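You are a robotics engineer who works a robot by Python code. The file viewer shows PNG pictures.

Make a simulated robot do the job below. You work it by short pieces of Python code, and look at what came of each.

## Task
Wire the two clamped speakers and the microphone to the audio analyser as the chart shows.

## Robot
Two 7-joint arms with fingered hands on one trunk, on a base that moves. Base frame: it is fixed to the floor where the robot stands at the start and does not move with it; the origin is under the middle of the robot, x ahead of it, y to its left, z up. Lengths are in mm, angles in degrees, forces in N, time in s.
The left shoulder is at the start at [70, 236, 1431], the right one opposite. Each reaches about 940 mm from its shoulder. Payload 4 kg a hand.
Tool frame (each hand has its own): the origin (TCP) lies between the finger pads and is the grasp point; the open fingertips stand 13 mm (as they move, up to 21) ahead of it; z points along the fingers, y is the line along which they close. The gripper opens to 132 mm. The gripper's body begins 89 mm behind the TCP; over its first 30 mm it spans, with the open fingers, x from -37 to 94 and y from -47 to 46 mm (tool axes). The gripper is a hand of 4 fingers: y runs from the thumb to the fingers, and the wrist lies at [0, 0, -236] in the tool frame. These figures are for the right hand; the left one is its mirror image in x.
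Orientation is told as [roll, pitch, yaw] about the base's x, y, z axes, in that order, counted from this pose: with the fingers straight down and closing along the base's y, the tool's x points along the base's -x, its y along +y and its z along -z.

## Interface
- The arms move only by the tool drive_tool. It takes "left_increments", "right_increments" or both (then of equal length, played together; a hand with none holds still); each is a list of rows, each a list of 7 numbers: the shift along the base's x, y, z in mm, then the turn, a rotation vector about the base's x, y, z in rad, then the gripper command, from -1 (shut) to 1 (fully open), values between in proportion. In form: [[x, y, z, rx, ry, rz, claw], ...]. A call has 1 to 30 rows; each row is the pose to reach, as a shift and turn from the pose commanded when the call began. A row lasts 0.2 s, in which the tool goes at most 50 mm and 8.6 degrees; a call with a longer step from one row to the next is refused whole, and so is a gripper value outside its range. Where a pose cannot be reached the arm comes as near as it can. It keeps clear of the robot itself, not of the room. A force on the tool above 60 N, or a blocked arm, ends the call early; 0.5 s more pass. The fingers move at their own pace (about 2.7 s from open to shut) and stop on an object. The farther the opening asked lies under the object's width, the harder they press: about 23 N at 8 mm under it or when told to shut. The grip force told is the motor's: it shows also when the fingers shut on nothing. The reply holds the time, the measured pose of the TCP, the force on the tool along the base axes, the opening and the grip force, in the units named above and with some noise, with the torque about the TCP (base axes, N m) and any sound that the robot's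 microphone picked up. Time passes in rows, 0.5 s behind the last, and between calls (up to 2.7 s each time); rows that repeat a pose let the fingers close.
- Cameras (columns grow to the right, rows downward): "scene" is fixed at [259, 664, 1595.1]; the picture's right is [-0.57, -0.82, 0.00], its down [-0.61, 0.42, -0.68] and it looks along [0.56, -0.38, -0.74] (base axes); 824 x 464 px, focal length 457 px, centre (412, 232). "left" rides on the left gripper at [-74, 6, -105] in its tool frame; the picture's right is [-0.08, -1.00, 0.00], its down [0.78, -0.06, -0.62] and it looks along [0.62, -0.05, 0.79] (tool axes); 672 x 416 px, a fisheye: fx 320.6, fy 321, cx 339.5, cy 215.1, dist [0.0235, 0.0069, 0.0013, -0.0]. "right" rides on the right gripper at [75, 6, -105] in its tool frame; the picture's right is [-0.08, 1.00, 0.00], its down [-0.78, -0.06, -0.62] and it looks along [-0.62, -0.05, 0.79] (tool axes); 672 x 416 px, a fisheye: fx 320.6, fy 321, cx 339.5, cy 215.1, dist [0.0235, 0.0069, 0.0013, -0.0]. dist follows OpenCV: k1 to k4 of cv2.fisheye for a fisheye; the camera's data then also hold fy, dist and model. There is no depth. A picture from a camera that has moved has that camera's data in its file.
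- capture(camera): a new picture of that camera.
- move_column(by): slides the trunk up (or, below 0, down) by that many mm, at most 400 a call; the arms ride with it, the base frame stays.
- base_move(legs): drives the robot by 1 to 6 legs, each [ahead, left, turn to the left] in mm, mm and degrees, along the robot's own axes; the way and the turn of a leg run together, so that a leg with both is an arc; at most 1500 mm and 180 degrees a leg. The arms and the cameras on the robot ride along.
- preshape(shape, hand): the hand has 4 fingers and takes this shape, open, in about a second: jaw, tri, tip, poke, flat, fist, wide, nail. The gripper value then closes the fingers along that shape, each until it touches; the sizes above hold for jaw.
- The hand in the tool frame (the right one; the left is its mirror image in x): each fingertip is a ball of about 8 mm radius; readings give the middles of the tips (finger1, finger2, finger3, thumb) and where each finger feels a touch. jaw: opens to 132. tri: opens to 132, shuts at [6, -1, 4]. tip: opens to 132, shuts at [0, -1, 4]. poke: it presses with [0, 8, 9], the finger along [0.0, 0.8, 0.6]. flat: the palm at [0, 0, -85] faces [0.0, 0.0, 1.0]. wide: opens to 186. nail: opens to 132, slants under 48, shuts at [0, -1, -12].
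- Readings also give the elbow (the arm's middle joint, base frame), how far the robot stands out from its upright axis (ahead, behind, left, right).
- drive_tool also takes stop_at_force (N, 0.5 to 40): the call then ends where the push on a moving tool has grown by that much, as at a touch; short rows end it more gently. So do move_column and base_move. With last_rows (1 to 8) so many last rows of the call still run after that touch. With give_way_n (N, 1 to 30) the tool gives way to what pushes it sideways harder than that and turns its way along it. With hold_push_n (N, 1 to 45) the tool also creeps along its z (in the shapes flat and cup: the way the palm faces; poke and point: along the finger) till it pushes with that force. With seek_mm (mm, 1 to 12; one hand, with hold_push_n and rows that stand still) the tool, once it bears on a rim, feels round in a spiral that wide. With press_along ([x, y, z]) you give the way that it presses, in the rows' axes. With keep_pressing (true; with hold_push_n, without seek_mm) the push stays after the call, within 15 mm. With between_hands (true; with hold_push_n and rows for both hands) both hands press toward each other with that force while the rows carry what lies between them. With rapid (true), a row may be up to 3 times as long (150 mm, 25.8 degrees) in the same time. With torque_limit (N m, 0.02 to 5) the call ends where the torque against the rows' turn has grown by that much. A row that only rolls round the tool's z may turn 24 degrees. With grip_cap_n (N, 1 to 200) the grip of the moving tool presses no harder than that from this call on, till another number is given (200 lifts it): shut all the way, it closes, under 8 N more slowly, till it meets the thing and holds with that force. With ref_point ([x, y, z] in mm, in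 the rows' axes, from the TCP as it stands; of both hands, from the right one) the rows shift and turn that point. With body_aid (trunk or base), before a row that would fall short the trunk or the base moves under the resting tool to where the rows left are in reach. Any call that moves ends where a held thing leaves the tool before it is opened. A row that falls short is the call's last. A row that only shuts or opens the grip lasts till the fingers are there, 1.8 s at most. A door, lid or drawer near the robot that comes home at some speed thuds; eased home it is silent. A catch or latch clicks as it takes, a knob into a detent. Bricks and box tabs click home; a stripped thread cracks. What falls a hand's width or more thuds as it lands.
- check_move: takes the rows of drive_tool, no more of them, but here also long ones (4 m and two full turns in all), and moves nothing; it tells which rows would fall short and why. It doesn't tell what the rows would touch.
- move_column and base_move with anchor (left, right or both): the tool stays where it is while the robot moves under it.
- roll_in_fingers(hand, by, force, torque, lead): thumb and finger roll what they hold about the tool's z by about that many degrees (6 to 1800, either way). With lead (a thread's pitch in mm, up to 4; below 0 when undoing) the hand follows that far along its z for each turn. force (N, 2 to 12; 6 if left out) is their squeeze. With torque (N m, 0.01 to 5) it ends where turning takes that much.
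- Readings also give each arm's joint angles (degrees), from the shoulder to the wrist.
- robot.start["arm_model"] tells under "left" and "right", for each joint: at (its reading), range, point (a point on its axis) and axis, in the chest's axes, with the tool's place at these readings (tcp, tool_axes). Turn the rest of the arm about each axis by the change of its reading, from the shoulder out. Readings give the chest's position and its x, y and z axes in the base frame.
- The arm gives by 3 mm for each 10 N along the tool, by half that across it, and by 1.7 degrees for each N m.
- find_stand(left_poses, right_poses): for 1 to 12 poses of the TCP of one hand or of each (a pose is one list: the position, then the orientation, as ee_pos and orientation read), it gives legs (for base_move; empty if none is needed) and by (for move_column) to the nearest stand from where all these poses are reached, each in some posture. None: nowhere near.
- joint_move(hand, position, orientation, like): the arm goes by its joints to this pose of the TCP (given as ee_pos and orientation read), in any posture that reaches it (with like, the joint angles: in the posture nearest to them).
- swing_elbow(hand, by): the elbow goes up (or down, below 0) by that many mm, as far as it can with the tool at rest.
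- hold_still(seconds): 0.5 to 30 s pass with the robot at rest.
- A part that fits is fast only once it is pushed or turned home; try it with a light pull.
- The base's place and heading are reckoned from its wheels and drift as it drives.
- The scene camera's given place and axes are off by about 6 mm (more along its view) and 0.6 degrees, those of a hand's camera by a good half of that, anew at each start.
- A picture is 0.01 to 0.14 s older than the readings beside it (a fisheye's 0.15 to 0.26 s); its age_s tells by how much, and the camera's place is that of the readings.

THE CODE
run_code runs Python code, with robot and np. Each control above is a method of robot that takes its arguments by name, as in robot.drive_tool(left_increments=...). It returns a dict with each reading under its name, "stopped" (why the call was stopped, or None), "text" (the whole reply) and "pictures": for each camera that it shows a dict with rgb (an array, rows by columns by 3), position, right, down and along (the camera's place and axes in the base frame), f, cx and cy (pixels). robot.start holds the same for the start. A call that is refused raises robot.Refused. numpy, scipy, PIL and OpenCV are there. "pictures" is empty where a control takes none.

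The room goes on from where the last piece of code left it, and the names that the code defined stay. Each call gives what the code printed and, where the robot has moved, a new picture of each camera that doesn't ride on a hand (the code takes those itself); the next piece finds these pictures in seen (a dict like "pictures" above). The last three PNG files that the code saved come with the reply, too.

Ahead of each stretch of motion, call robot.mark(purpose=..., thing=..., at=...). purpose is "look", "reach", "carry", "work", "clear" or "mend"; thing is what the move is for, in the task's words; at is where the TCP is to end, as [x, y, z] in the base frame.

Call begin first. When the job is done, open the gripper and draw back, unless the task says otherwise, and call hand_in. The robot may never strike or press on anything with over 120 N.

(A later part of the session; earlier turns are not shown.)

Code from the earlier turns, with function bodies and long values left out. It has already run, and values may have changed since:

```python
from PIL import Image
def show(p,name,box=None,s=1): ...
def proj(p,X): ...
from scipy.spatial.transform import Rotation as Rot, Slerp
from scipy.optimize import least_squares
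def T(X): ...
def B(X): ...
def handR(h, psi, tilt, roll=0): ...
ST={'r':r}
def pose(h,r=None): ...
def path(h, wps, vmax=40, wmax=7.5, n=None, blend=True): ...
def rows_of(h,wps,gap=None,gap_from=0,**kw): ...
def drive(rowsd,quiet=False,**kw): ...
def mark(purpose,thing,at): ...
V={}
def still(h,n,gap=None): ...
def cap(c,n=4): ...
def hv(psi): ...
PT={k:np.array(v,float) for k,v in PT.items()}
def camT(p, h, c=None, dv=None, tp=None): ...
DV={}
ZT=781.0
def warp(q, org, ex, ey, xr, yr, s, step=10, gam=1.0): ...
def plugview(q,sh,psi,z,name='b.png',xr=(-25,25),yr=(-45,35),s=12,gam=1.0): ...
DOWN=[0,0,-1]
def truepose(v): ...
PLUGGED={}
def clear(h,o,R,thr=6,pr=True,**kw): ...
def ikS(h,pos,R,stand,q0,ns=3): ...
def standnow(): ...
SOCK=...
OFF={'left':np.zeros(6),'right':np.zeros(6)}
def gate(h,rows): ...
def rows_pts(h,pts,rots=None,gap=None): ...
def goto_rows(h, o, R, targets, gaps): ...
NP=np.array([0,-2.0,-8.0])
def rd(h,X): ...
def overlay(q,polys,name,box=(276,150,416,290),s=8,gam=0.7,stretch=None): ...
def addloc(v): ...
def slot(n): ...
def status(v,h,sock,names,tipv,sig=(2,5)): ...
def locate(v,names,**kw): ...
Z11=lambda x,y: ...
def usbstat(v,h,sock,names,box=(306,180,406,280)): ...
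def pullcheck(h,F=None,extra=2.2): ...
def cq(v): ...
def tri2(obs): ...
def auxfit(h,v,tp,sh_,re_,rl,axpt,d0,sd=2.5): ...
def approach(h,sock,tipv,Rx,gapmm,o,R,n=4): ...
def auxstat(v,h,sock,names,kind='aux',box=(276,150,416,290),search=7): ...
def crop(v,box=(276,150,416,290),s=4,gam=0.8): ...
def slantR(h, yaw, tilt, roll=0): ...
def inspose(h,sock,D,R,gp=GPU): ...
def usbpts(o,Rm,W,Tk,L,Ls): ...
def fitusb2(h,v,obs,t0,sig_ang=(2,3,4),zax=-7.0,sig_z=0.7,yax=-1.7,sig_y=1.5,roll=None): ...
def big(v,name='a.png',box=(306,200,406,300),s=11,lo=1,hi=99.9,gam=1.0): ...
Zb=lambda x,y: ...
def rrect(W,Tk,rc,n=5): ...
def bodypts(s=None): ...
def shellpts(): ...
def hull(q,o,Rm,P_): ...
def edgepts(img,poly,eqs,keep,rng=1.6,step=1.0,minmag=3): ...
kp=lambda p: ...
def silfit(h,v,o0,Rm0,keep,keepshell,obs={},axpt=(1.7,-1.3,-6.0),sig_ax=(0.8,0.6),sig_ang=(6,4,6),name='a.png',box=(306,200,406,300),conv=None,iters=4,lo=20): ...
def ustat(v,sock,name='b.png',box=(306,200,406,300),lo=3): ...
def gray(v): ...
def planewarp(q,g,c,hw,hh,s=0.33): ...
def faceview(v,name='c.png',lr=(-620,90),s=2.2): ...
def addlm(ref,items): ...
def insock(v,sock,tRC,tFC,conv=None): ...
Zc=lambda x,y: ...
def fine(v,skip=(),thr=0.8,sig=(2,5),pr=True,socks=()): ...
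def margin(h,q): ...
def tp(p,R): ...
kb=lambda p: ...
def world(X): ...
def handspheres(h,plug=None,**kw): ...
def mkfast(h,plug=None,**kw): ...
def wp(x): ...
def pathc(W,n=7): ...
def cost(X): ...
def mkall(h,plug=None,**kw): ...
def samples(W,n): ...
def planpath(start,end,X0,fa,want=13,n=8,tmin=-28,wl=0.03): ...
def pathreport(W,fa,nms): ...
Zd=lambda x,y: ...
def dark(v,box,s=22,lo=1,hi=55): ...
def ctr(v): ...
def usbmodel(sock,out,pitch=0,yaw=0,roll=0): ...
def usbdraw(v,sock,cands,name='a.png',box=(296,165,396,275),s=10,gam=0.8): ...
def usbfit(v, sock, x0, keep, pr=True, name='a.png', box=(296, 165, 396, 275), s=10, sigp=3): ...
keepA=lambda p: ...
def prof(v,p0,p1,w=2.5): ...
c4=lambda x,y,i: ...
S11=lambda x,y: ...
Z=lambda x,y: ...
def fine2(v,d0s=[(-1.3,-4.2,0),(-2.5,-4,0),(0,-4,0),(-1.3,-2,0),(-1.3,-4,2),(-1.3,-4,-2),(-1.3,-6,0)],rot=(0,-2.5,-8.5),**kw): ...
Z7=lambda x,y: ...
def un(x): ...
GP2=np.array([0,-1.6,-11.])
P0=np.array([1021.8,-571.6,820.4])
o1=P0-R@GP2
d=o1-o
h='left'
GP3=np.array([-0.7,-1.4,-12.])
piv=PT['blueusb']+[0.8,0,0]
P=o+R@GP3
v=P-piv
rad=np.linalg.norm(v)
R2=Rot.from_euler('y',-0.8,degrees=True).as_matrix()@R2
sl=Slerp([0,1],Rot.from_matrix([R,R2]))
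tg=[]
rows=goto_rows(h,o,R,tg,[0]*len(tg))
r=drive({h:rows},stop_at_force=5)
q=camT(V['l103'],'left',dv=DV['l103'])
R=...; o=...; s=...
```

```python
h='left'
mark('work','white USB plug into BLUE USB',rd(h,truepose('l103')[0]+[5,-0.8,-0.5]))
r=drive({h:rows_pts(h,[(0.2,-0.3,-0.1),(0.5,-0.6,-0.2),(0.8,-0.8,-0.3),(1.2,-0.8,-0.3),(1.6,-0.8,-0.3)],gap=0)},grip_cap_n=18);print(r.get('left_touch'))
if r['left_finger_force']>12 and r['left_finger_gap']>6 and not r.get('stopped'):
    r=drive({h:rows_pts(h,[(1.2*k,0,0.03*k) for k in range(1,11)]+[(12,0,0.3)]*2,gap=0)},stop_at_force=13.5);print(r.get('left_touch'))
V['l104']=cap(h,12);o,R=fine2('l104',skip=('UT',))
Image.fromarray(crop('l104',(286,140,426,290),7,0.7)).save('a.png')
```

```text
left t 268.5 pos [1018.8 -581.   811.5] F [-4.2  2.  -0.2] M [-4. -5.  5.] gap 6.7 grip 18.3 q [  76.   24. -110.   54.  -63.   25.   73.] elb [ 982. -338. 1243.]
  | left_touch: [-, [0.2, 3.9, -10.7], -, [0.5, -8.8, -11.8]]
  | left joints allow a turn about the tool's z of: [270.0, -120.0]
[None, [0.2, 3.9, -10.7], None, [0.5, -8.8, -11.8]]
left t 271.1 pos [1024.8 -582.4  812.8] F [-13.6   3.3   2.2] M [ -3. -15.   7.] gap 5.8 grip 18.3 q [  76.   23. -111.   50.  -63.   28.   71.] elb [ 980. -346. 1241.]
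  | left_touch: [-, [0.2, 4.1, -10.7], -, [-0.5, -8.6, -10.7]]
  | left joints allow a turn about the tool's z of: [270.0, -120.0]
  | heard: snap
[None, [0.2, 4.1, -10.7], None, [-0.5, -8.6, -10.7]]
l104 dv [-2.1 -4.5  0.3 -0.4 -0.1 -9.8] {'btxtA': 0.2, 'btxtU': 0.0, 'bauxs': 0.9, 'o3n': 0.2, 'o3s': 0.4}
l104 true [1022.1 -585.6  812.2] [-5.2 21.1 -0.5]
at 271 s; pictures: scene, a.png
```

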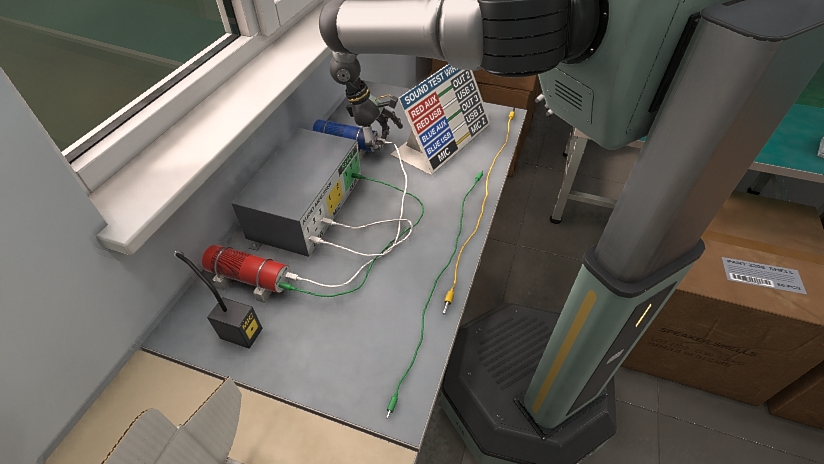

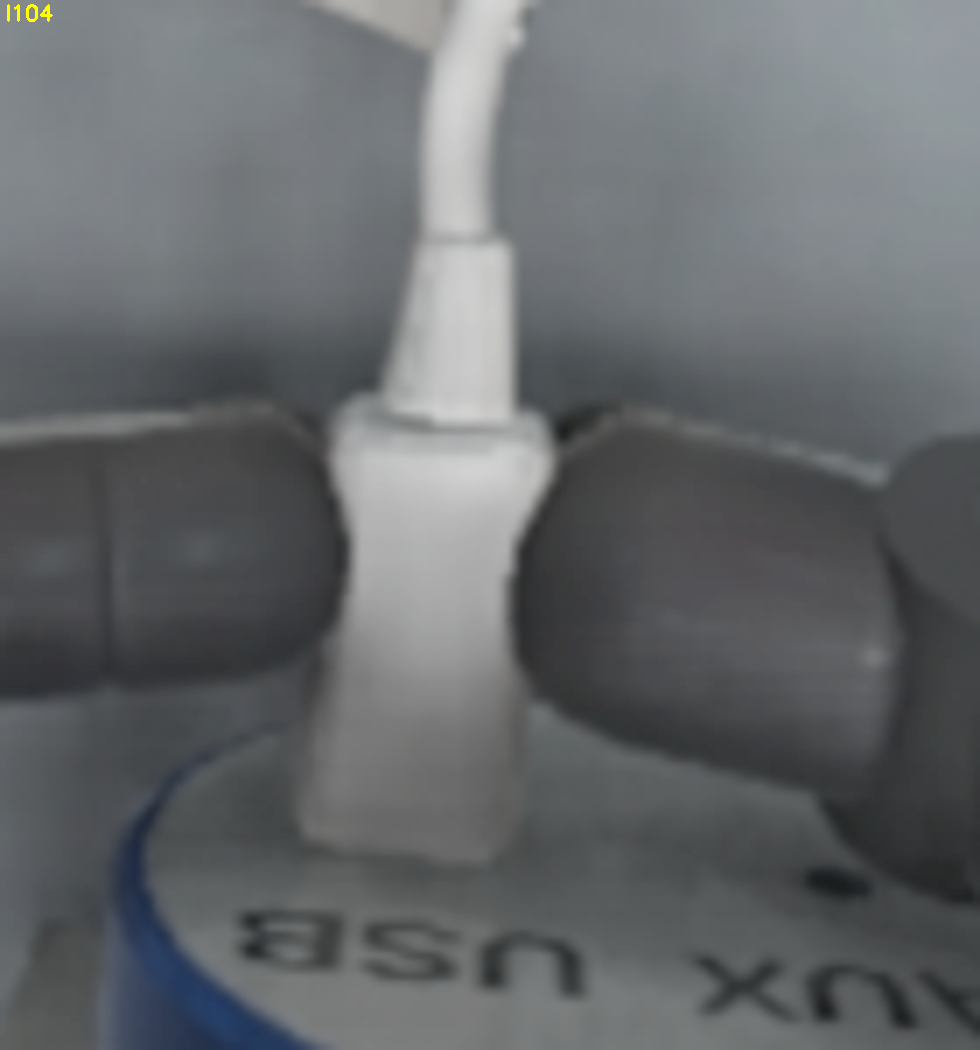

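```python
h='left';p0=pose(h)[0];d=13.6*0.55+2.2
r=drive({h:rows_pts(h,[(-d*k,0.5*k,0.2*k) for k in (0.35,0.7,0.9,1,1,1,1)])});print('moved',pose(h)[0]-p0,T(r['left_mean force']))
V['l105']=cap(h,12);o,R=fine2('l105',skip=('UT',))
Image.fromarray(crop('l105',(286,140,426,290),7,0.7)).save('a.png')
```

```text
left t 272.6 pos [1024.3 -581.9  813.4] F [ 1.4  0.2 -0.5] M [-1.  5.  0.] gap 6.2 grip 18.2 q [  76.   24. -110.   53.  -63.   26.   72.] elb [ 982. -338. 1243.]
  | left_touch: [-, [0.1, 5.1, -11.2], -, [0.0, -8.2, -11.4]]
  | left joints allow a turn about the tool's z of: [270.0, -120.0]
moved [-0.5  0.5  0.6] [ 1.2  0.3 -0.8]
l105 dv [-2.5 -4.6 -0.3 -0.6  0.7 -8. ] {'btxtA': 0.2, 'btxtU': 0.0, 'bauxs': 1.0, 'o3n': 0.2, 'o3s': 0.5}
l105 true [1020.9 -584.8  812.7] [-5.2 20.9 -0.3]
at 273 s; pictures: scene, a.png
```

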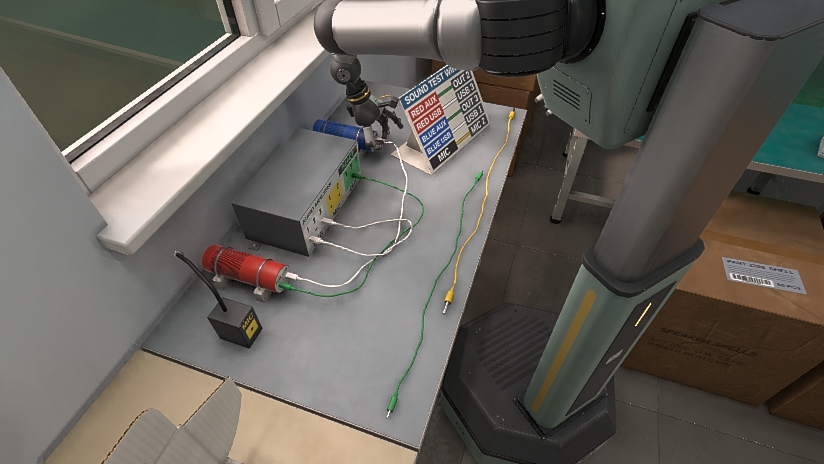

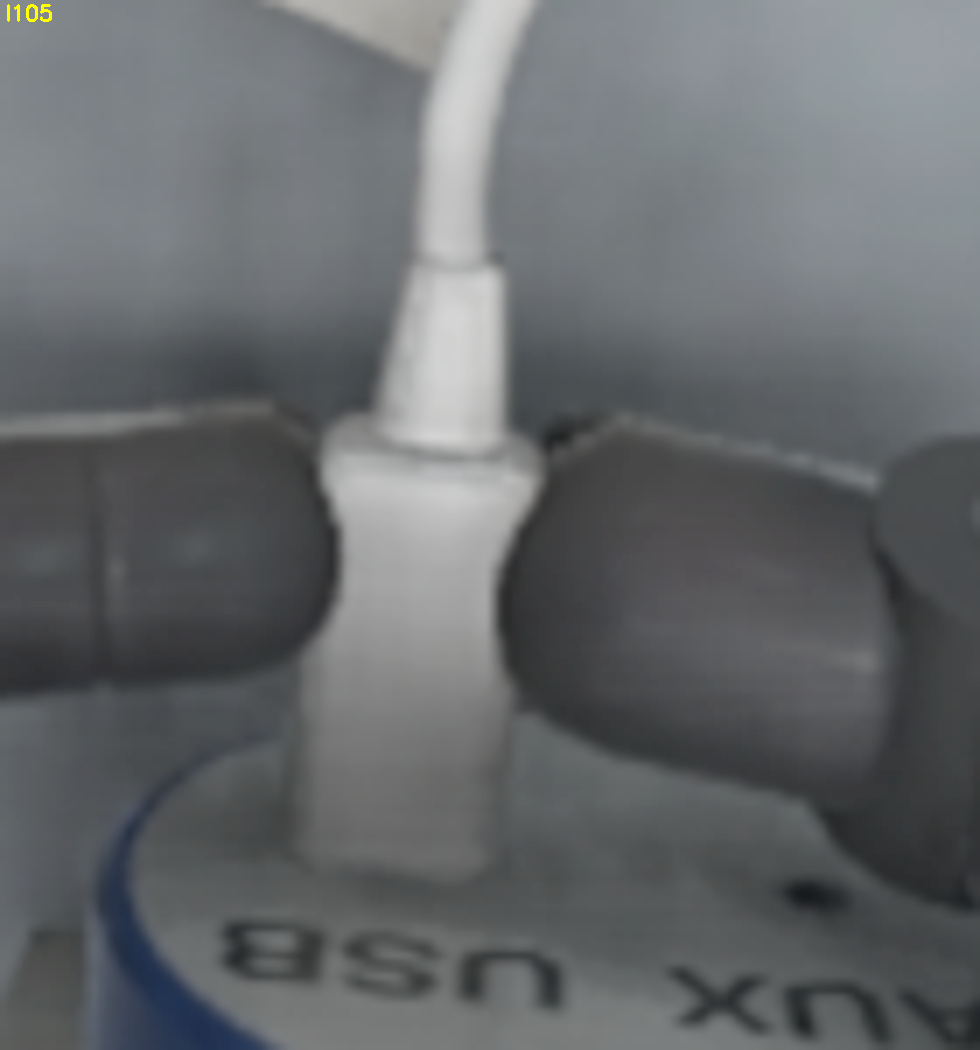

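```python
print(PLUGGED,SOCK)
sc=cap('scene',10);scT=dict(sc);scT['position']=T(sc['position'])
for k in ('right','down','along'): scT[k]=T(sc[k])
Image.fromarray(warp(scT,[0,0,784],[0,-1,0],[1,0,0],(-200,950),(660,1100),1.4,50)).save('a.png')
```

```text
{'out2': (5.5, 26), 'redusb': (6.3, 25.6), 'redaux': (5.7, 25), 'usb1': (6.3, 25.6), 'usb3': (6.3, 25.6)} {'usb1': 4.6, 'usb2': 4.6, 'usb3': 4.6, 'mic1': 3.4, 'mic2': 3.4, 'out1': 2, 'out2': 2, 'out3': 2, 'redaux': 2, 'redusb': 4.6, 'blueaux': 2, 'blueusb': 4.6, 'mic': 3.4}
at 273 s; pictures: a.png
```

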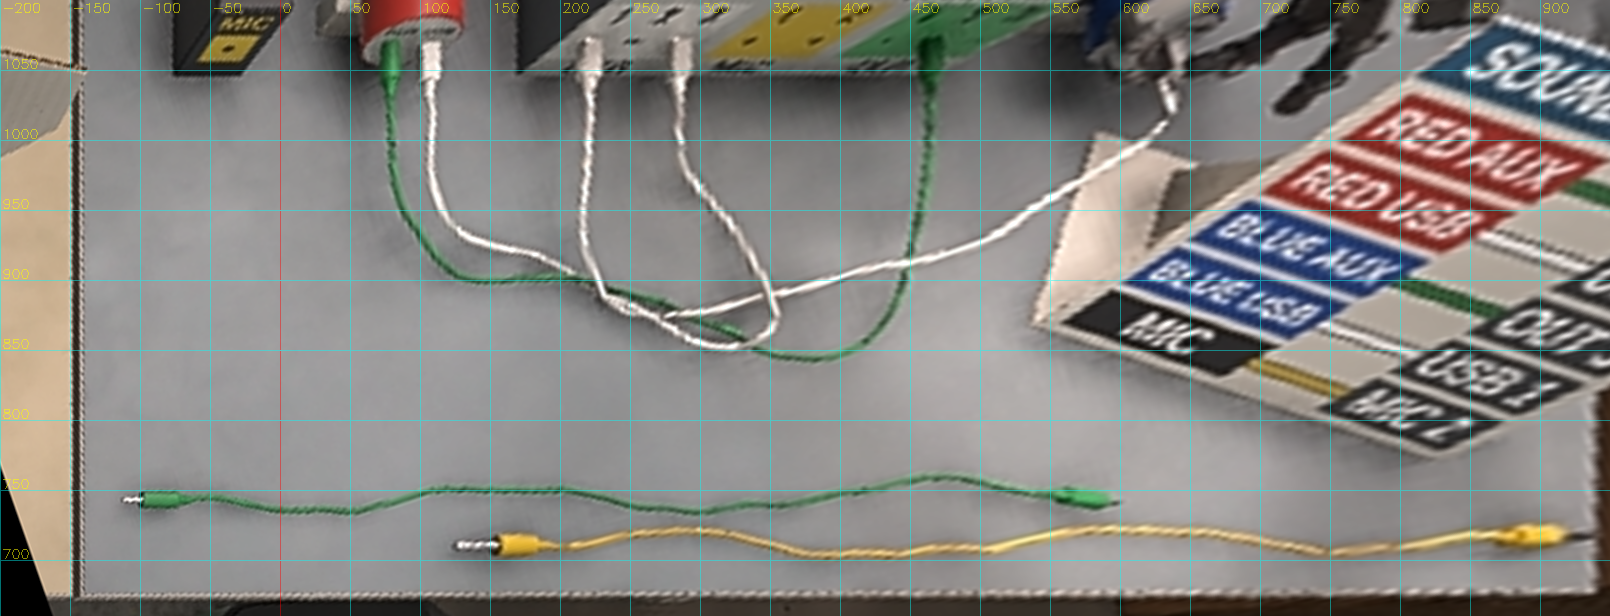

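```python
h='left';PLUGGED['blueusb']=(6.3,25.6)
AX=np.array([0,-1.5,-8.2])
def auxpose(sock,D,tilt,roll,yaw=0):
    R=slantR(h,yaw,tilt,roll);return PT[sock]-[D,0,0]-R@AX,R
for sock,rolls in (('blueaux',(-25,-32,-40,-48)),('out3',(10,20,30))):
  for roll in rolls:
    for D in (17,19):
        o,R=auxpose(sock,D+0.3,8,roll);res=clear(h,o,R,thr=9,gap=8,pr=False);o2,R2=auxpose(sock,D+28,8,roll);res2=clear(h,o2,R2,thr=9,gap=8,pr=False)
        res3=clear(h,o,R,thr=5,gap=15,sq=0,pr=False)
        print(sock,roll,D,res[:5],'| far',res2[:3],'| open',res3[:4])
st=standnow();q0=np.array(ST['r']['left_joint angles'])
P_={'g1r':(np.array([744,-570,778.]),handR(h,-90,8,-2.3)),'blueaux':auxpose('blueaux',18,8,-38),'g1l':(np.array([750,-100,778.]),handR(h,90,8,-2.3)),'out3':auxpose('out3',18,8,20),
 'yl':(np.array([712,-175,778.]),handR(h,90,8,-2.3)),'mic':auxpose('mic',22,8,-15),'yr':(np.array([725,-580,778.]),handR(h,-90,8,-2.3)),'mic2':auxpose('mic2',33,8,-25)}
for cz in (1335,1390,1440):
    print(cz)
    for k,(p,R) in P_.items():
        q_,e,el=ikS(h,p,R,(*st[:3],cz),q0);print('  ',k,q_,e,el,round(margin(h,q_)))
```

```text
blueaux -25 17 [(3.0, 'finger', 'plug blueusb'), (6.7, 'palm', 'ana'), (7.6, 'cam', 'chart'), (8.0, 'finger', 'blue'), (8.1, 'thumb', 'blue')] | far [(-6.4, 'spCdist', 'gusset'), (5.8, 'finger', 'plug blueusb'), (8.7, 'cam', 'chart')] | open [(1.8, 'finger', 'plug blueusb')]
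blueaux -25 19 [(3.0, 'finger', 'plug blueusb'), (7.1, 'cam', 'chart'), (7.7, 'palm', 'ana')] | far [(-8.3, 'spCdist', 'gusset'), (5.8, 'finger', 'plug blueusb'), (8.4, 'palm', 'chart')] | open [(1.8, 'finger', 'plug blueusb')]
blueaux -32 17 [(-3.0, 'palm', 'ana'), (5.2, 'finger', 'plug blueusb'), (8.0, 'finger', 'blue'), (8.1, 'thumb', 'blue')] | far [(-5.4, 'spCdist', 'gusset'), (8.0, 'finger', 'plug blueusb')] | open [(-3.0, 'palm', 'ana'), (4.0, 'finger', 'plug blueusb')]
blueaux -32 19 [(-1.1, 'palm', 'ana'), (5.2, 'finger', 'plug blueusb')] | far [(-7.3, 'spCdist', 'gusset'), (8.0, 'finger', 'plug blueusb')] | open [(-1.1, 'palm', 'ana'), (4.0, 'finger', 'plug blueusb')]
blueaux -40 17 [(-5.1, 'palm', 'ana'), (7.2, 'finger', 'plug blueusb'), (8.0, 'finger', 'blue'), (8.1, 'thumb', 'blue')] | far [(-4.3, 'spCdist', 'gusset')] | open [(-5.1, 'palm', 'ana')]
blueaux -40 19 [(-3.2, 'palm', 'ana'), (7.2, 'finger', 'plug blueusb')] | far [(-5.3, 'spCdist', 'gusset')] | open [(-3.2, 'palm', 'ana')]
blueaux -48 17 [(-5.5, 'palm', 'ana'), (7.2, 'neckbox', 'ana'), (8.0, 'finger', 'blue'), (8.1, 'thumb', 'blue'), (8.7, 'finger', 'plug blueusb')] | far [(1.2, 'spCdist', 'gusset')] | open [(-5.5, 'palm', 'ana')]
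blueaux -48 19 [(-3.5, 'palm', 'ana'), (7.2, 'neckbox', 'ana'), (8.7, 'finger', 'plug blueusb')] | far [(0.6, 'spCdist', 'gusset')] | open [(-3.5, 'palm', 'ana')]
out3 10 17 [(0.0, 'thumb', 'plug out2'), (6.3, 'spCdist', 'table'), (8.1, 'thumb', 'ana'), (8.9, 'spNdist', 'blue')] | far [(2.0, 'thumb', 'plug out2'), (6.3, 'spCdist', 'table')] | open [(-14.3, 'spNdist', 'blue'), (-0.7, 'thumb', 'plug out2')]
out3 10 19 [(0.0, 'thumb', 'plug out2'), (6.3, 'spCdist', 'table'), (8.9, 'spNdist', 'blue')] | far [(2.0, 'thumb', 'plug out2'), (6.3, 'spCdist', 'table')] | open [(-12.3, 'spNdist', 'blue'), (-0.7, 'thumb', 'plug out2')]
out3 20 17 [(-6.4, 'spCdist', 'table'), (-0.4, 'spNdist', 'table'), (4.7, 'thumb', 'plug out2'), (8.1, 'thumb', 'ana')] | far [(-6.4, 'spCdist', 'table'), (-0.4, 'spNdist', 'table'), (6.7, 'thumb', 'plug out2')] | open [(-9.0, 'spNdist', 'blue'), (-0.3, 'spCdist', 'table'), (3.5, 'thumb', 'plug out2')]
out3 20 19 [(-6.4, 'spCdist', 'table'), (-0.4, 'spNdist', 'table'), (4.7, 'thumb', 'plug out2')] | far [(-6.4, 'spCdist', 'table'), (-0.4, 'spNdist', 'table'), (6.7, 'thumb', 'plug out2')] | open [(-9.0, 'spNdist', 'blue'), (-0.3, 'spCdist', 'table'), (3.5, 'thumb', 'plug out2')]
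out3 30 17 [(-17.8, 'spCdist', 'table'), (-12.3, 'spNdist', 'table'), (0.9, 'palm', 'chart'), (8.1, 'thumb', 'ana'), (8.2, 'spNprox', 'blue')] | far [(-17.8, 'spCdist', 'table'), (-12.8, 'palm', 'chart'), (-12.3, 'spNdist', 'table')] | open [(-16.5, 'spCdist', 'table'), (-10.9, 'spNdist', 'table'), (-2.3, 'spNdist', 'blue'), (0.2, 'spNprox', 'blue')]
out3 30 19 [(-17.8, 'spCdist', 'table'), (-12.3, 'spNdist', 'table'), (-0.4, 'palm', 'chart'), (8.2, 'spNprox', 'blue'), (8.4, 'thumb', 'plug out2')] | far [(-17.8, 'spCdist', 'table'), (-13.1, 'palm', 'chart'), (-12.3, 'spNdist', 'table')] | open [(-16.5, 'spCdist', 'table'), (-10.9, 'spNdist', 'table'), (-2.3, 'spNdist', 'blue'), (-0.4, 'palm', 'chart')]
1335
   g1r [  68.   20. -114.  106.  -55.  -30.   30.] 0.0 [ 955. -353. 1202.] 29
   blueaux [ 54.  57. -94.  98. -17. -16.  63.] 0.0 [ 968. -128. 1208.] 46
   g1l [  20.   88. -108.  131.   -9.  -50.  137.] 0.0 [ 884.   36. 1294.] 13
   out3 [  84.   26. -125.   81.  -72.   -6.   97.] 0.0 [ 987. -334. 1284.] 12
   yl [ 19.  74. -98. 135. -36. -63. 163.] 0.0 [ 896.   -2. 1215.] 9
   mic [  54.  104. -123.   86.   -7.   21.   32.] 0.0 [ 833.   74. 1358.] 24
   yr [  68.   17. -114.  105.  -56.  -31.   33.] 0.0 [ 945. -372. 1199.] 28
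   mic2 [ 53.  82. -99. 112. -21. -14.  56.] 0.0 [ 922.   -4. 1284.] 32
1390
   g1r [  61.   20. -114.   97.  -50.  -32.   20.] 0.0 [ 938. -343. 1217.] 33
   blueaux [ 49.  52. -95.  89. -11. -13.  60.] 0.0 [ 960. -147. 1233.] 52
   g1l [  16.   80. -105.  122.   -7.  -49.  137.] 0.0 [ 887.   21. 1302.] 22
   out3 [  74.   24. -121.   71.  -71.  -10.   91.] 0.0 [ 973. -338. 1288.] 13
   yl [ 14.  69. -97. 125. -24. -61. 152.] 0.0 [ 885.   -8. 1241.] 19
   mic [  34.   92. -119.   77.   11.   21.   43.] 0.0 [ 878.   44. 1371.] 28
   yr [  60.   16. -114.   96.  -51.  -33.   22.] 0.0 [ 928. -358. 1213.] 33
   mic2 [  46.   76. -100.  104.  -14.  -13.   53.] 0.0 [ 931.  -26. 1308.] 40
1440
   g1r [  55.   18. -114.   88.  -43.  -32.   11.] 0.0 [ 919. -338. 1237.] 33
   blueaux [ 45.  46. -95.  79.  -7.  -9.  57.] 0.0 [ 948. -168. 1255.] 52
   g1l [  12.   73. -102.  112.   -6.  -46.  137.] 0.0 [ 881.    8. 1311.] 32
   out3 [  66.   21. -116.   59.  -69.  -13.   84.] 0.0 [ 953. -345. 1294.] 15
   yl [ 11.  64. -96. 115. -17. -57. 146.] 0.0 [ 873.  -18. 1262.] 26
   mic [  22.   83. -113.   67.   18.   21.   50.] 0.0 [ 889.   25. 1368.] 34
   yr [  54.   15. -114.   87.  -44.  -32.   13.] 0.0 [ 909. -352. 1232.] 33
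   mic2 [  42.   69. -100.   95.   -9.  -11.   52.] 0.0 [ 934.  -47. 1325.] 47
at 273 s; pictures: none, as the robot has not moved
```

```python
h='left';o,R=truepose('l105');del PLUGGED['blueusb']
fa,nms=mkall(h,gap=19,sq=0)
R_up=handR(h,1.5,-24.5,-5);o_up=o+R@GP3+[-1.5,0,17.5]-R_up@GP3
pathreport([(o,R),(o_up,R_up)],fa,nms)
PLUGGED['blueusb']=(6.3,25.6)
print(o_up);clear(h,o_up,R_up,thr=12,gap=19,sq=0)
shG=np.array([743.5,-588.])
Rh=handR(h,-93,8,-2.3);oh=np.array([shG[0],shG[1],ZT+5+32])-(17+6)*hv(-93)-Rh@NP
X0=[(1010,-555,842,7,-29,-5),(1004,-520,866,8,-26,-6),(975,-465,858,-25,-14,-5),(880,-455,845,-68,-2,-2),(790,-505,828,-88,6,-2)]
X,W=planpath((o_up,R_up),(oh,Rh),X0,fa,want=14,tmin=-30);print(np.round(X));pathreport(W,fa,nms)
st=standnow()
for cz in (1335,1400):
    for k,(p,R_) in {'g1l':(np.array([742,83,778.]),handR(h,90,8,-2.3))}.items():
        q_,e,el=ikS(h,p,R_,(*st[:3],cz),q0);print(cz,k,q_,e,el,round(margin(h,q_)))
```

```text
[(2.3, 'thumb', 'blue', np.float64(0.0)), (12.0, 'cam', 'chart', np.float64(0.95))]
[1018.8 -584.8  830.5]
   clear: [(6.2, 'thumb', 'blue'), (8.9, 'thumb', 'plug blueusb'), (9.2, 'finger', 'plug blueusb'), (12.0, 'cam', 'chart')]
[[1017. -572.  855.   14.  -32.   -8.]
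 [1003. -508.  871.    4.  -22.   -4.]
 [ 984. -424.  858.  -18.   21.   11.]
 [ 868. -451.  853.  -68.   18.    4.]
 [ 793. -506.  829.  -86.    8.   -1.]]
[(14.0, 'thumb', 'ana', np.float64(1.55)), (7.1, 'thumb', 'blue', np.float64(0.0)), (11.3, 'cam', 'chart', np.float64(0.35)), (13.2, 'palm', 'sill', np.float64(0.95)), (9.7, 'finger', 'plug blueusb', np.float64(0.0))]
1335 g1l [  12.   96. -125.  115.   22.  -25.  120.] 0.0 [ 866.   54. 1342.] 22
1400 g1l [   4.   85. -117.  104.   21.  -26.  126.] 0.0 [ 871.   44. 1340.] 30
at 273 s; pictures: none, as the robot has not moved
```

```python
X=[(1013,-562,846,9,-29.5,-6),(1003,-520,864,6,-23,-6),(968,-470,858,-28,-10,-4),(880,-455,845,-68,1,-2),(790,-505,828,-88,7,-2)]
W=[(o_up,R_up)]+[wp(x) for x in X]+[(oh,Rh)];pathreport(W,fa,nms)
X2,W2=planpath((o_up,R_up),(oh,Rh),X,fa,want=11,tmin=-30,wl=0.12);print(np.round(X2));pathreport(W2,fa,nms)
```

```text
[(13.1, 'thumb', 'ana', np.float64(1.65)), (7.2, 'thumb', 'blue', np.float64(0.0)), (-10.4, 'spCdist', 'chart', np.float64(2.8)), (9.1, 'finger', 'plug blueusb', np.float64(0.0)), (11.7, 'spCdist', 'gusset', np.float64(2.05))]
[[1015. -547.  855.   15.  -30.   -7.]
 [ 989. -500.  860.   21.  -25.  -28.]
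 [ 945. -476.  847.    2.  -19.  -54.]
 [ 877. -499.  836.  -47.   11.  -43.]
 [ 810. -531.  823.  -71.   14.  -22.]]
[(10.5, 'palm', 'ana', np.float64(1.65)), (7.5, 'thumb', 'blue', np.float64(0.0)), (9.5, 'spNdist', 'chart', np.float64(3.25)), (9.0, 'finger', 'plug blueusb', np.float64(0.0))]
at 273 s; pictures: none, as the robot has not moved
```

```python
X=[(1013,-560,848,10,-29.5,-6),(1001,-510,864,8,-21,-6),(965,-445,858,-14,-7,-8),(895,-428,848,-56,3,-6),(805,-480,832,-86,8,-2)]
W=[(o_up,R_up)]+[wp(x) for x in X]+[(oh,Rh)];pathreport(W,fa,nms)
O,Rs=samples(W,20);D=fa(O,Rs);print({k:round(float(d.min())) for k,d in D.items()})
off=OFF[h][:3]
wps=[(rd(h,p),Rx) for p,Rx in W]
p0,Rs_,P_,Rm=path(h,wps,vmax=36,wmax=7.5);print(len(P_))
D=fa(P_+off,Rm);print({k:(round(float(d.min())),int(d.min(1).argmin())) for k,d in D.items()})
```

```text
[(13.9, 'thumb', 'ana', np.float64(1.5)), (7.2, 'thumb', 'blue', np.float64(0.0)), (2.7, 'spCdist', 'chart', np.float64(2.8)), (9.1, 'finger', 'plug blueusb', np.float64(0.0))]
{'table': 32, 'ana': 14, 'red': 293, 'blue': 7, 'micbox': 410, 'chart': 3, 'sill': 19, 'plug out2': 35, 'plug redusb': 300, 'plug redaux': 326, 'plug usb1': 198, 'plug usb3': 143, 'plug blueusb': 9, 'gusset': 20}
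22
{'table': (32, 21), 'ana': (16, 3), 'red': (294, 8), 'blue': (4, 0), 'micbox': (410, 8), 'chart': (5, 6), 'sill': (24, 2), 'plug out2': (35, 6), 'plug redusb': (300, 8), 'plug redaux': (326, 8), 'plug usb1': (198, 8), 'plug usb3': (143, 8), 'plug blueusb': (3, 0), 'gusset': (19, 3)}
at 273 s; pictures: none, as the robot has not moved
```

```python
X=[(1013,-560,848,10,-29.5,-6),(1001,-505,864,8,-20,-6),(970,-430,858,-13,-6,-8),(895,-414,848,-56,3,-6),(802,-474,832,-86,8,-2)]
W=[(o_up,R_up)]+[wp(x) for x in X]+[(oh,Rh)];pathreport(W,fa,nms)
dcur=pose(h)[0]-truepose('l105')[0];print(dcur)
def dense_rows(h,o,R,W,gap,vmax=36,wmax=7.5,n0=1.5,n1=2.0,hold=0):
    # rows along true-frame waypoints W, starting from true commanded pose (o,R); smooth in time
    ps_=[o]+[w[0] for w in W];Rl=[R]+[w[1] for w in W]
    cost=[max(np.linalg.norm(ps_[i+1]-ps_[i])/vmax,np.degrees(Rot.from_matrix(Rl[i+1]@Rl[i].T).magnitude())/wmax,1e-3) for i in range(len(W))]
    ts=np.r_[0,np.cumsum(cost)];N=int(np.ceil(ts[-1]+(n0+n1)/2+0.3));k=np.arange(1,N+1)-0.5
    v=np.minimum(1,np.minimum(k/n0,(N-k)/n1));s=np.clip(np.cumsum(v)/v.sum()*ts[-1],0,ts[-1])
    P_=np.stack([np.interp(s,ts,[p[j] for p in ps_]) for j in range(3)],1);Rm=Slerp(ts,Rot.from_matrix(np.array(Rl)))(s).as_matrix()
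    Q=np.vstack([o,P_]);P2=P_.copy();P2[:-1]=0.15*Q[:-2]+0.7*Q[1:-1]+0.15*Q[2:]
    return [(p,Rx) for p,Rx in zip(P2,Rm)]+[(P2[-1],Rm[-1])]*hold
o,R=truepose('l105');oc=o+[-0.7,0,0.3]
sl=Slerp([0,1],Rot.from_matrix([R,R_up]))
pre=[(o,R),(o,R),(o+(o_up-o)*0.25,sl(0.25).as_matrix()),(o+(o_up-o)*0.62,sl(0.62).as_matrix()),(o_up,R_up)]
oh2=oh+np.array([-2,-0.7,0])   # map offset differs between here and the front
tg=pre+dense_rows(h,o_up,R_up,W[1:-1]+[(oh2,Rh)],19,n0=2.0,hold=2);print(len(tg))
D=fa(np.array([p for p,_ in tg]),np.array([x for _,x in tg]));print({k:(round(float(d[5:].min())),int(d[5:].min(1).argmin())) for k,d in D.items()})
rows=goto_rows(h,oc,R,tg,[19]*len(tg));print(robot.check_move(left_increments=rows)['text'])
```

```text
[(13.4, 'thumb', 'ana', np.float64(1.45)), (7.2, 'thumb', 'blue', np.float64(0.0)), (9.1, 'cam', 'chart', np.float64(1.05)), (9.1, 'finger', 'plug blueusb', np.float64(0.0))]
[3.3 2.9 0.7]
29
{'table': (32, 21), 'ana': (14, 2), 'red': (279, 8), 'blue': (11, 0), 'micbox': (395, 8), 'chart': (9, 1), 'sill': (21, 1), 'plug out2': (34, 6), 'plug redusb': (285, 8), 'plug redaux': (311, 8), 'plug usb1': (184, 8), 'plug usb3': (129, 8), 'plug blueusb': (10, 0), 'gusset': (23, 3)}
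every row is in reach
left fingertips at the last pose, as now bent (base frame): [[855.0, -39.0, 807.0], [924.0, -18.0, 822.0], [880.0, -77.0, 814.0], [944.0, -4.0, 823.0]]
at 273 s; pictures: scene
```

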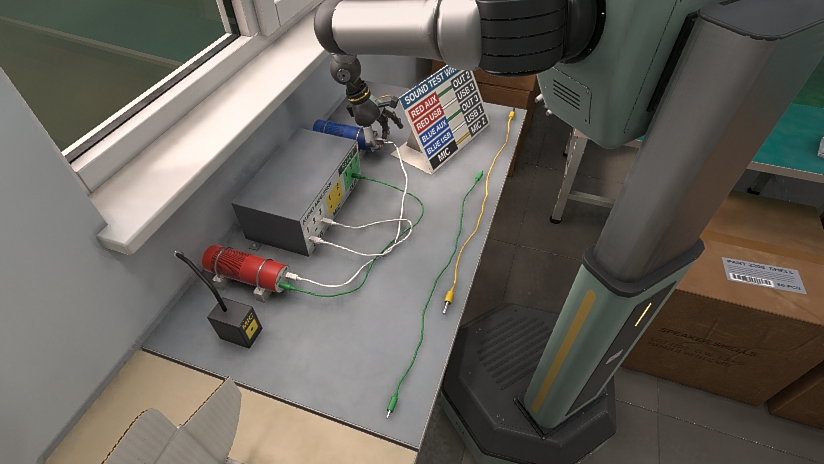

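```python
h='left'
rows=goto_rows(h,oc,R,pre,[19]*len(pre));gate(h,rows)
mark('clear','white USB plug in BLUE USB',rd(h,o_up))
r=drive({h:rows},grip_cap_n=200)
V['l106']=cap(h,8);o,R=fine2('l106',skip=('UT',))
Image.fromarray(crop('l106',(286,140,426,290),6,0.7)).save('a.png')
if not r.get('stopped') and np.linalg.norm(o-o_up)<3 and np.linalg.norm(r['left_force'])<1.5:
    tg=dense_rows(h,o_up,R_up,W[1:-1]+[(oh2,Rh)],19,n0=3.0,hold=2)
    rows=goto_rows(h,o_up,R_up,tg,[19]*len(tg));gate(h,rows)
    mark('reach','green cable, plug for OUT 3',oh)
    r=drive({h:rows})
    V['l107']=cap(h,10)
    q=camT(V['l107'],h,dv=np.array([0.2,-3.7,-0.7,0,0,-5]))
    plugview(q,shG,-90,ZT+5.7,xr=(-35,40),yr=(-50,30))
```

```text
left t 274.9 pos [1023.  -582.2  830.2] F [ 0.3 -0.4 -0.7] M [-1. -1. -1.] gap 19.3 grip 0.1 q [  77.   23. -110.   50.  -66.   31.   70.] elb [ 982. -346. 1248.]
  | left joints allow a turn about the tool's z of: [270.0, -120.0]
l106 dv [-2.  -3.2 -2.8 -1.8 -1.8 -9. ] {'btxtA': 0.0, 'btxtU': 0.1, 'bauxs': 0.3, 'o3n': 0.0, 'o3s': 0.2, 'o1s': 0.0, 'disp': 0.1}
l106 true [1019.2 -584.3  828. ] [-5.5 23.9 -1. ]
left t 280.0 pos [ 742.4 -563.2  810.8] F [-0.8  0.2 -0.5] M [-1.  1.  0.] gap 19.3 grip 0.1 q [  72.   21. -112.  113.  -60.  -30.   33.] elb [ 969. -348. 1215.]
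  | left joints allow a turn about the tool's z of: [220.0, -150.0]
at 280 s; pictures: scene, a.png, b.png
```

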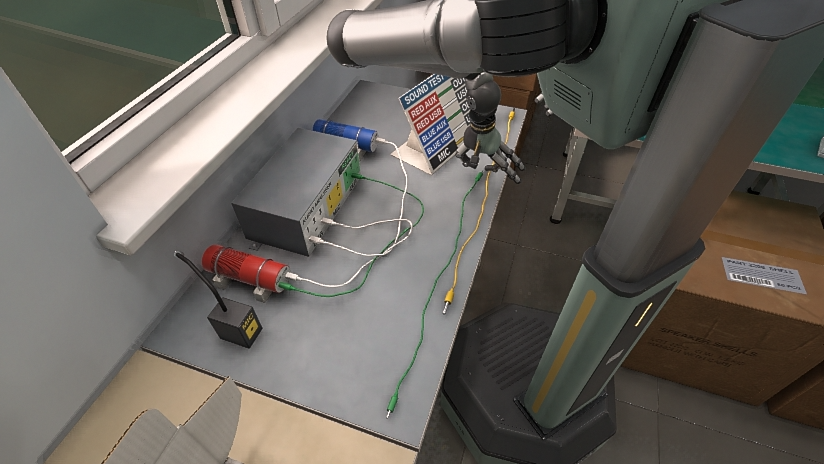

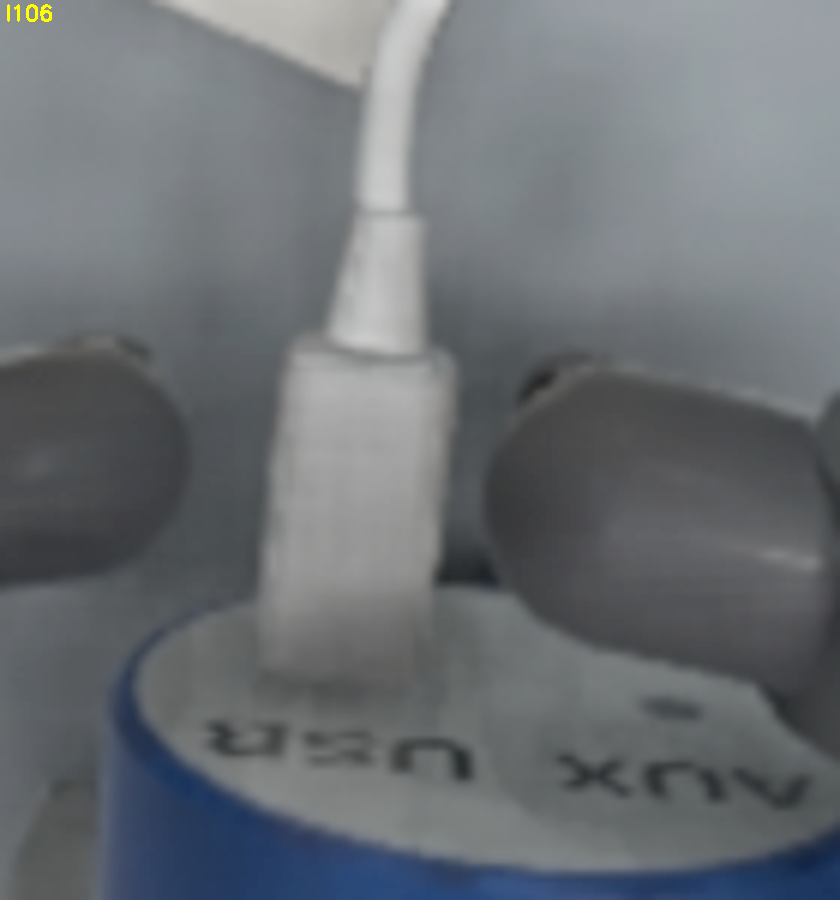

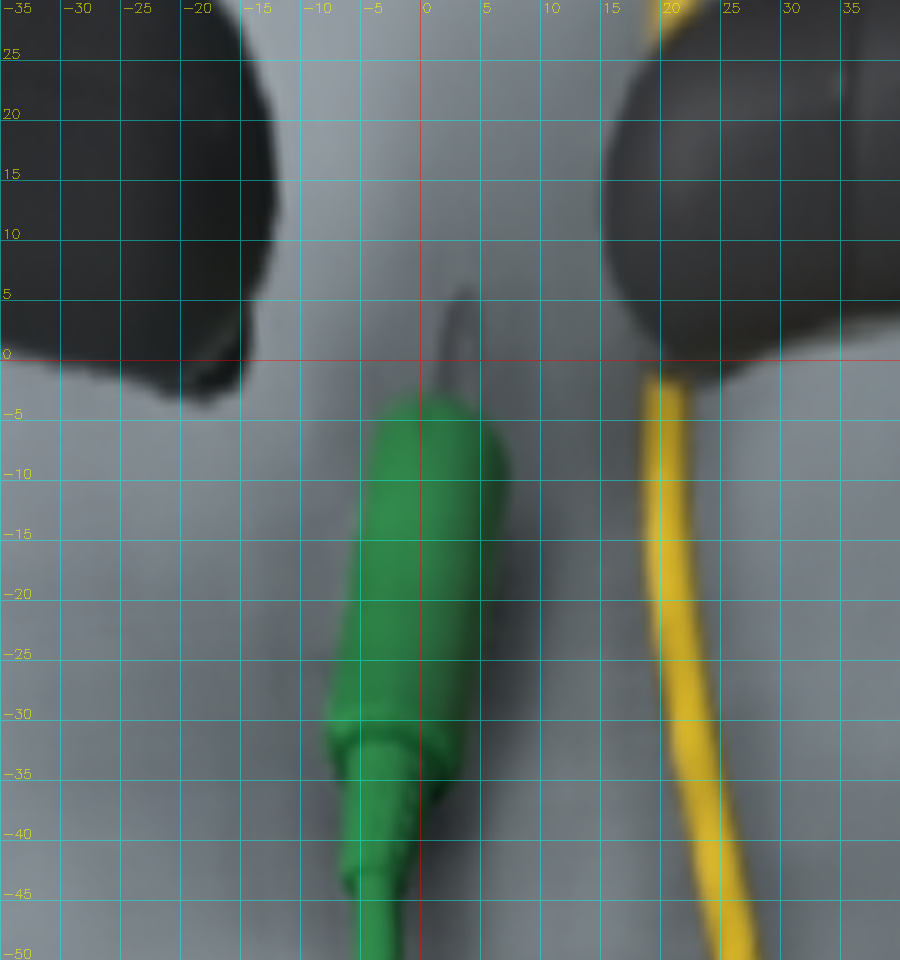

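```python
h='left';OFFB=OFF[h].copy();OFFF=np.array([0.2,-3.7,-0.7,0,0,-5.]);OFF[h]=OFFF.copy()
def pv2t(sh,psi,x,y): f=hv(psi);return np.array([sh[0],sh[1],0])+x*np.array([f[1],-f[0],0])+y*f
sh=pv2t(shG,-90,1.8,-7.7)[:2];psi=-98.9;print(sh)
def graspT(h,sh,psi,tilt,back,roll):
    R=handR(h,psi,tilt,roll);gp=rd(h,[sh[0],sh[1],ZT+5])-back*hv(psi);tgt=gp-R@NP
    low=min((R@np.array(c))[2]-r_ for c,r_ in [((0,-22,-13.3),9.6),((0,17,-11.7),8.2),((6,-19,-4.5),0),((-6,-19,-4.5),0)]);tgt[2]=ZT-low;return tgt,R
tgt,Rg=graspT(h,sh,psi+2,8,18.5,-2.3);lf=hv(psi+90);print(tgt,pose(h)[0])
rows=rows_of(h,[(tgt+[0,0,15],Rg),(tgt+[0,0,4.5],Rg)],20,vmax=12,wmax=7.5);last=np.array(rows[-1])
for s_,dz in ((1,-1.6),(3.3,-2.8),(5.3,-3.8),(6,-5.2),(6,-6.7),(6,-8.2),(6,-9.7)):
    x=last.copy();x[:3]+=B(lf*s_+[0,0,dz]);rows.append(list(map(float,x)))
gate(h,rows);mark('reach','green cable, plug for OUT 3',tgt+6*lf)
r=drive({h:rows},stop_at_force=2.5);print(r.get('left_touch'))
V['l108']=cap(h,8);Image.fromarray(crop('l108',(276,150,416,310),6,0.7)).save('a.png')
```

```text
[ 741.7 -580.3]
[ 741.3 -559.1  778.3] [ 742.4 -563.2  810.8]
STOPPED stopped in row 12 (left hand): the force on the tool changed by as much as was asked; the commanded pose now lies on the row's line, as far along as the tool got
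left t 283.1 pos [ 748.7 -560.5  777.9] F [-0.5 -0.3  2.3] M [-2.  2. -3.] gap 20.6 grip 0.1 q [  69.   21. -115.  108.  -55.  -30.   23.] elb [ 965. -347. 1200.]
  | left_touch: [-, -, -, [-7.0, -12.7, -3.3]]
  | left joints allow a turn about the tool's z of: [210.0, -160.0]
  | stopped in row 12 (left hand): the force on the tool changed by as much as was asked; the commanded pose now lies on the row's line, as far along as the tool got
[None, None, None, [-7.0, -12.7, -3.3]]
at 283 s; pictures: scene, a.png
```

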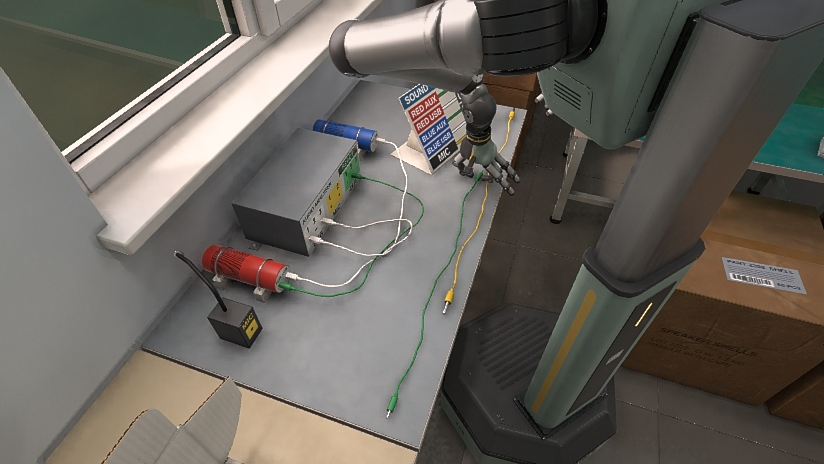

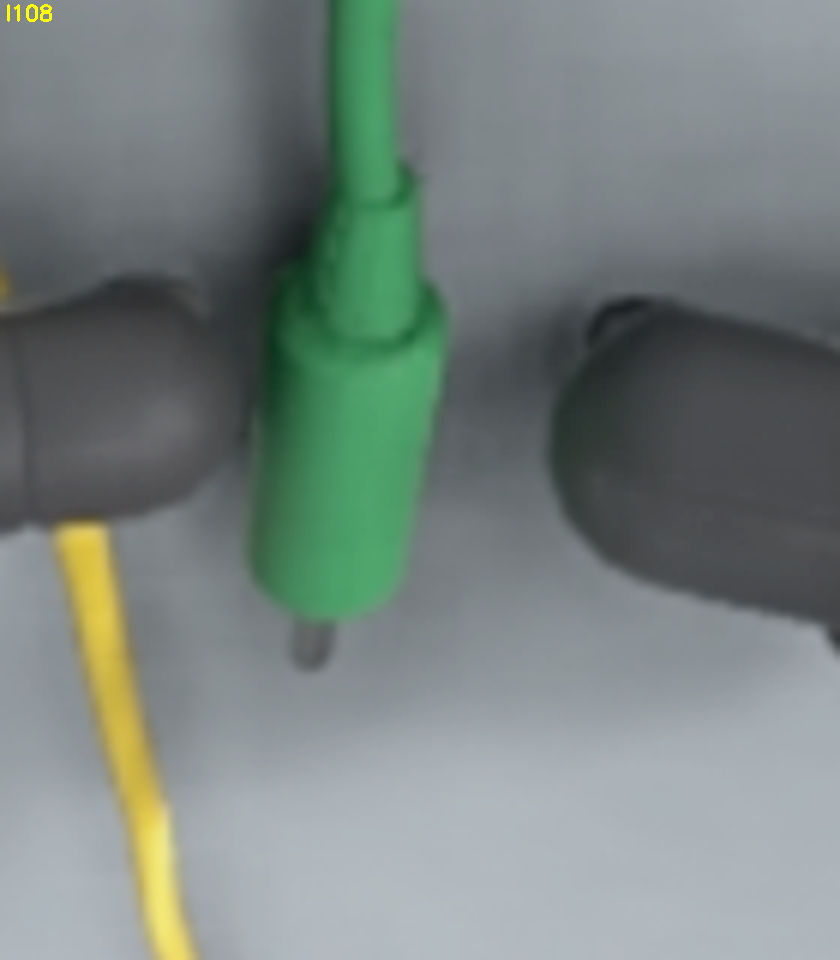

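```python
h='left'
r=drive({h:still(h,4,gap=3)},hold_push_n=4.5,press_along=DOWN);print(r.get('left_touch'),r['left_fingertips'])
V['l109']=cap(h,8);Image.fromarray(crop('l109',(276,150,416,290),8,0.7)).save('a.png')
```

```text
left t 285.8 pos [ 748.1 -559.1  777.9] F [0.4 0.7 3.7] M [ 1. -1.  3.] gap 6.9 grip 11.4 q [  69.   21. -115.  108.  -55.  -30.   23.] elb [ 965. -346. 1200.]
  | left_touch: [[-23.6, 73.4, -3.9], [-0.1, 4.8, -9.7], -, [-0.3, -6.7, -11.1]]
  | left joints allow a turn about the tool's z of: [210.0, -160.0]
[[-23.6, 73.4, -3.9], [-0.1, 4.8, -9.7], None, [-0.3, -6.7, -11.1]] [[-23.1, 83.6, 0.6], [0.3, 10.0, -11.7], [22.7, 80.7, 3.1], [0.3, -12.6, -13.6]]
at 286 s; pictures: scene, a.png
```

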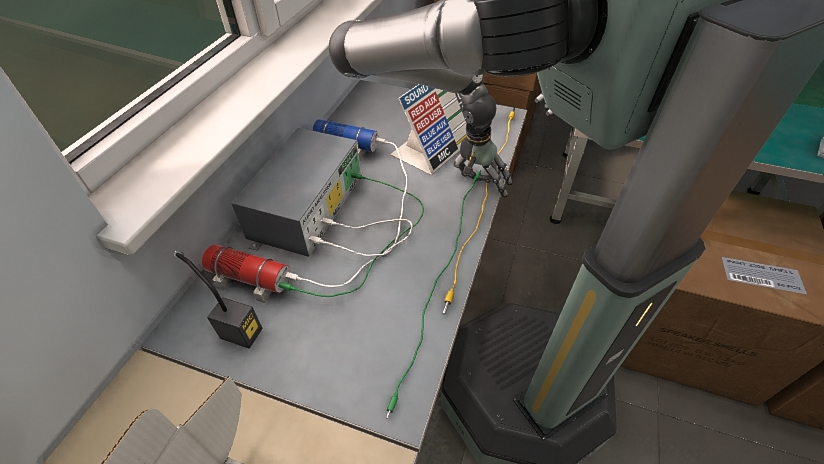

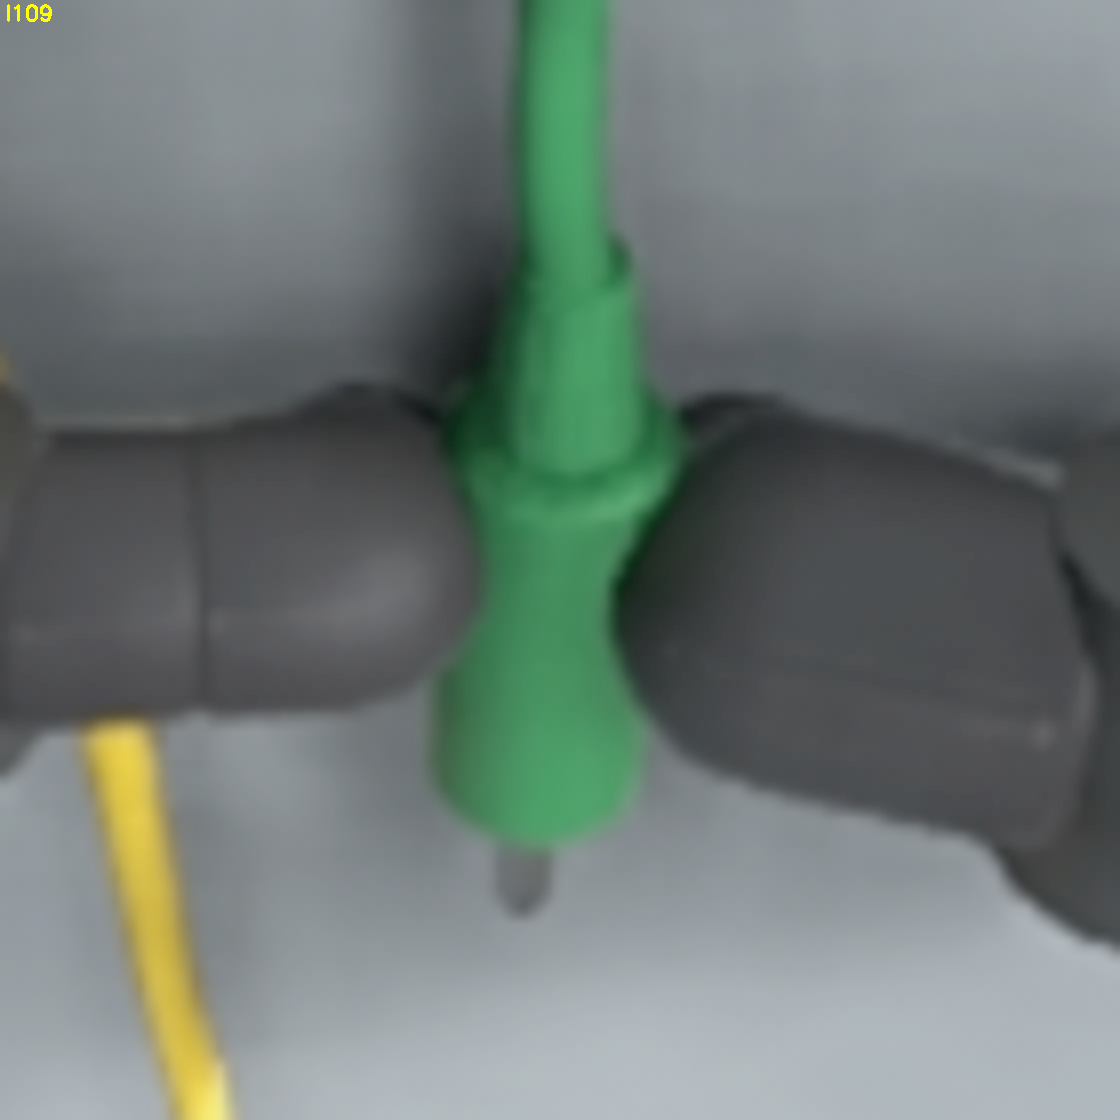

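```python
sc=cap('scene',8)
def sceneT(sc):
    s=dict(sc);s['position']=T(sc['position'])
    for k in ('right','down','along'): s[k]=T(sc[k])
    s['cx']=sc['cx']-0.4;s['cy']=sc['cy']-1.0
    return s
scT=sceneT(sc)
Image.fromarray(V['l106']['rgb']).resize((1344,832),Image.BICUBIC).save('a.png')
show(sc,'b.png',(340,125,440,235),9)
tip,dd=auxfit(h,'l109',(522,888),(540,745),(566,432),(572,268),(0,-1.2,-9.5),(np.cos(np.radians(8)),0,np.sin(np.radians(8))));print(dd)
```

```text
tip [32.2 -1.8 -4.8] yaw/pitch dev [-1.7  0.2] res [ 0.5 -0.8 -0.3 -0.7 -0.6  1.5  0.7  0.2 -0.  -0.5 -0.1 -0.4  0.1] tip ahead of pinch 32.5
[ 1.  -0.   0.1]
at 286 s; pictures: a.png, b.png
```

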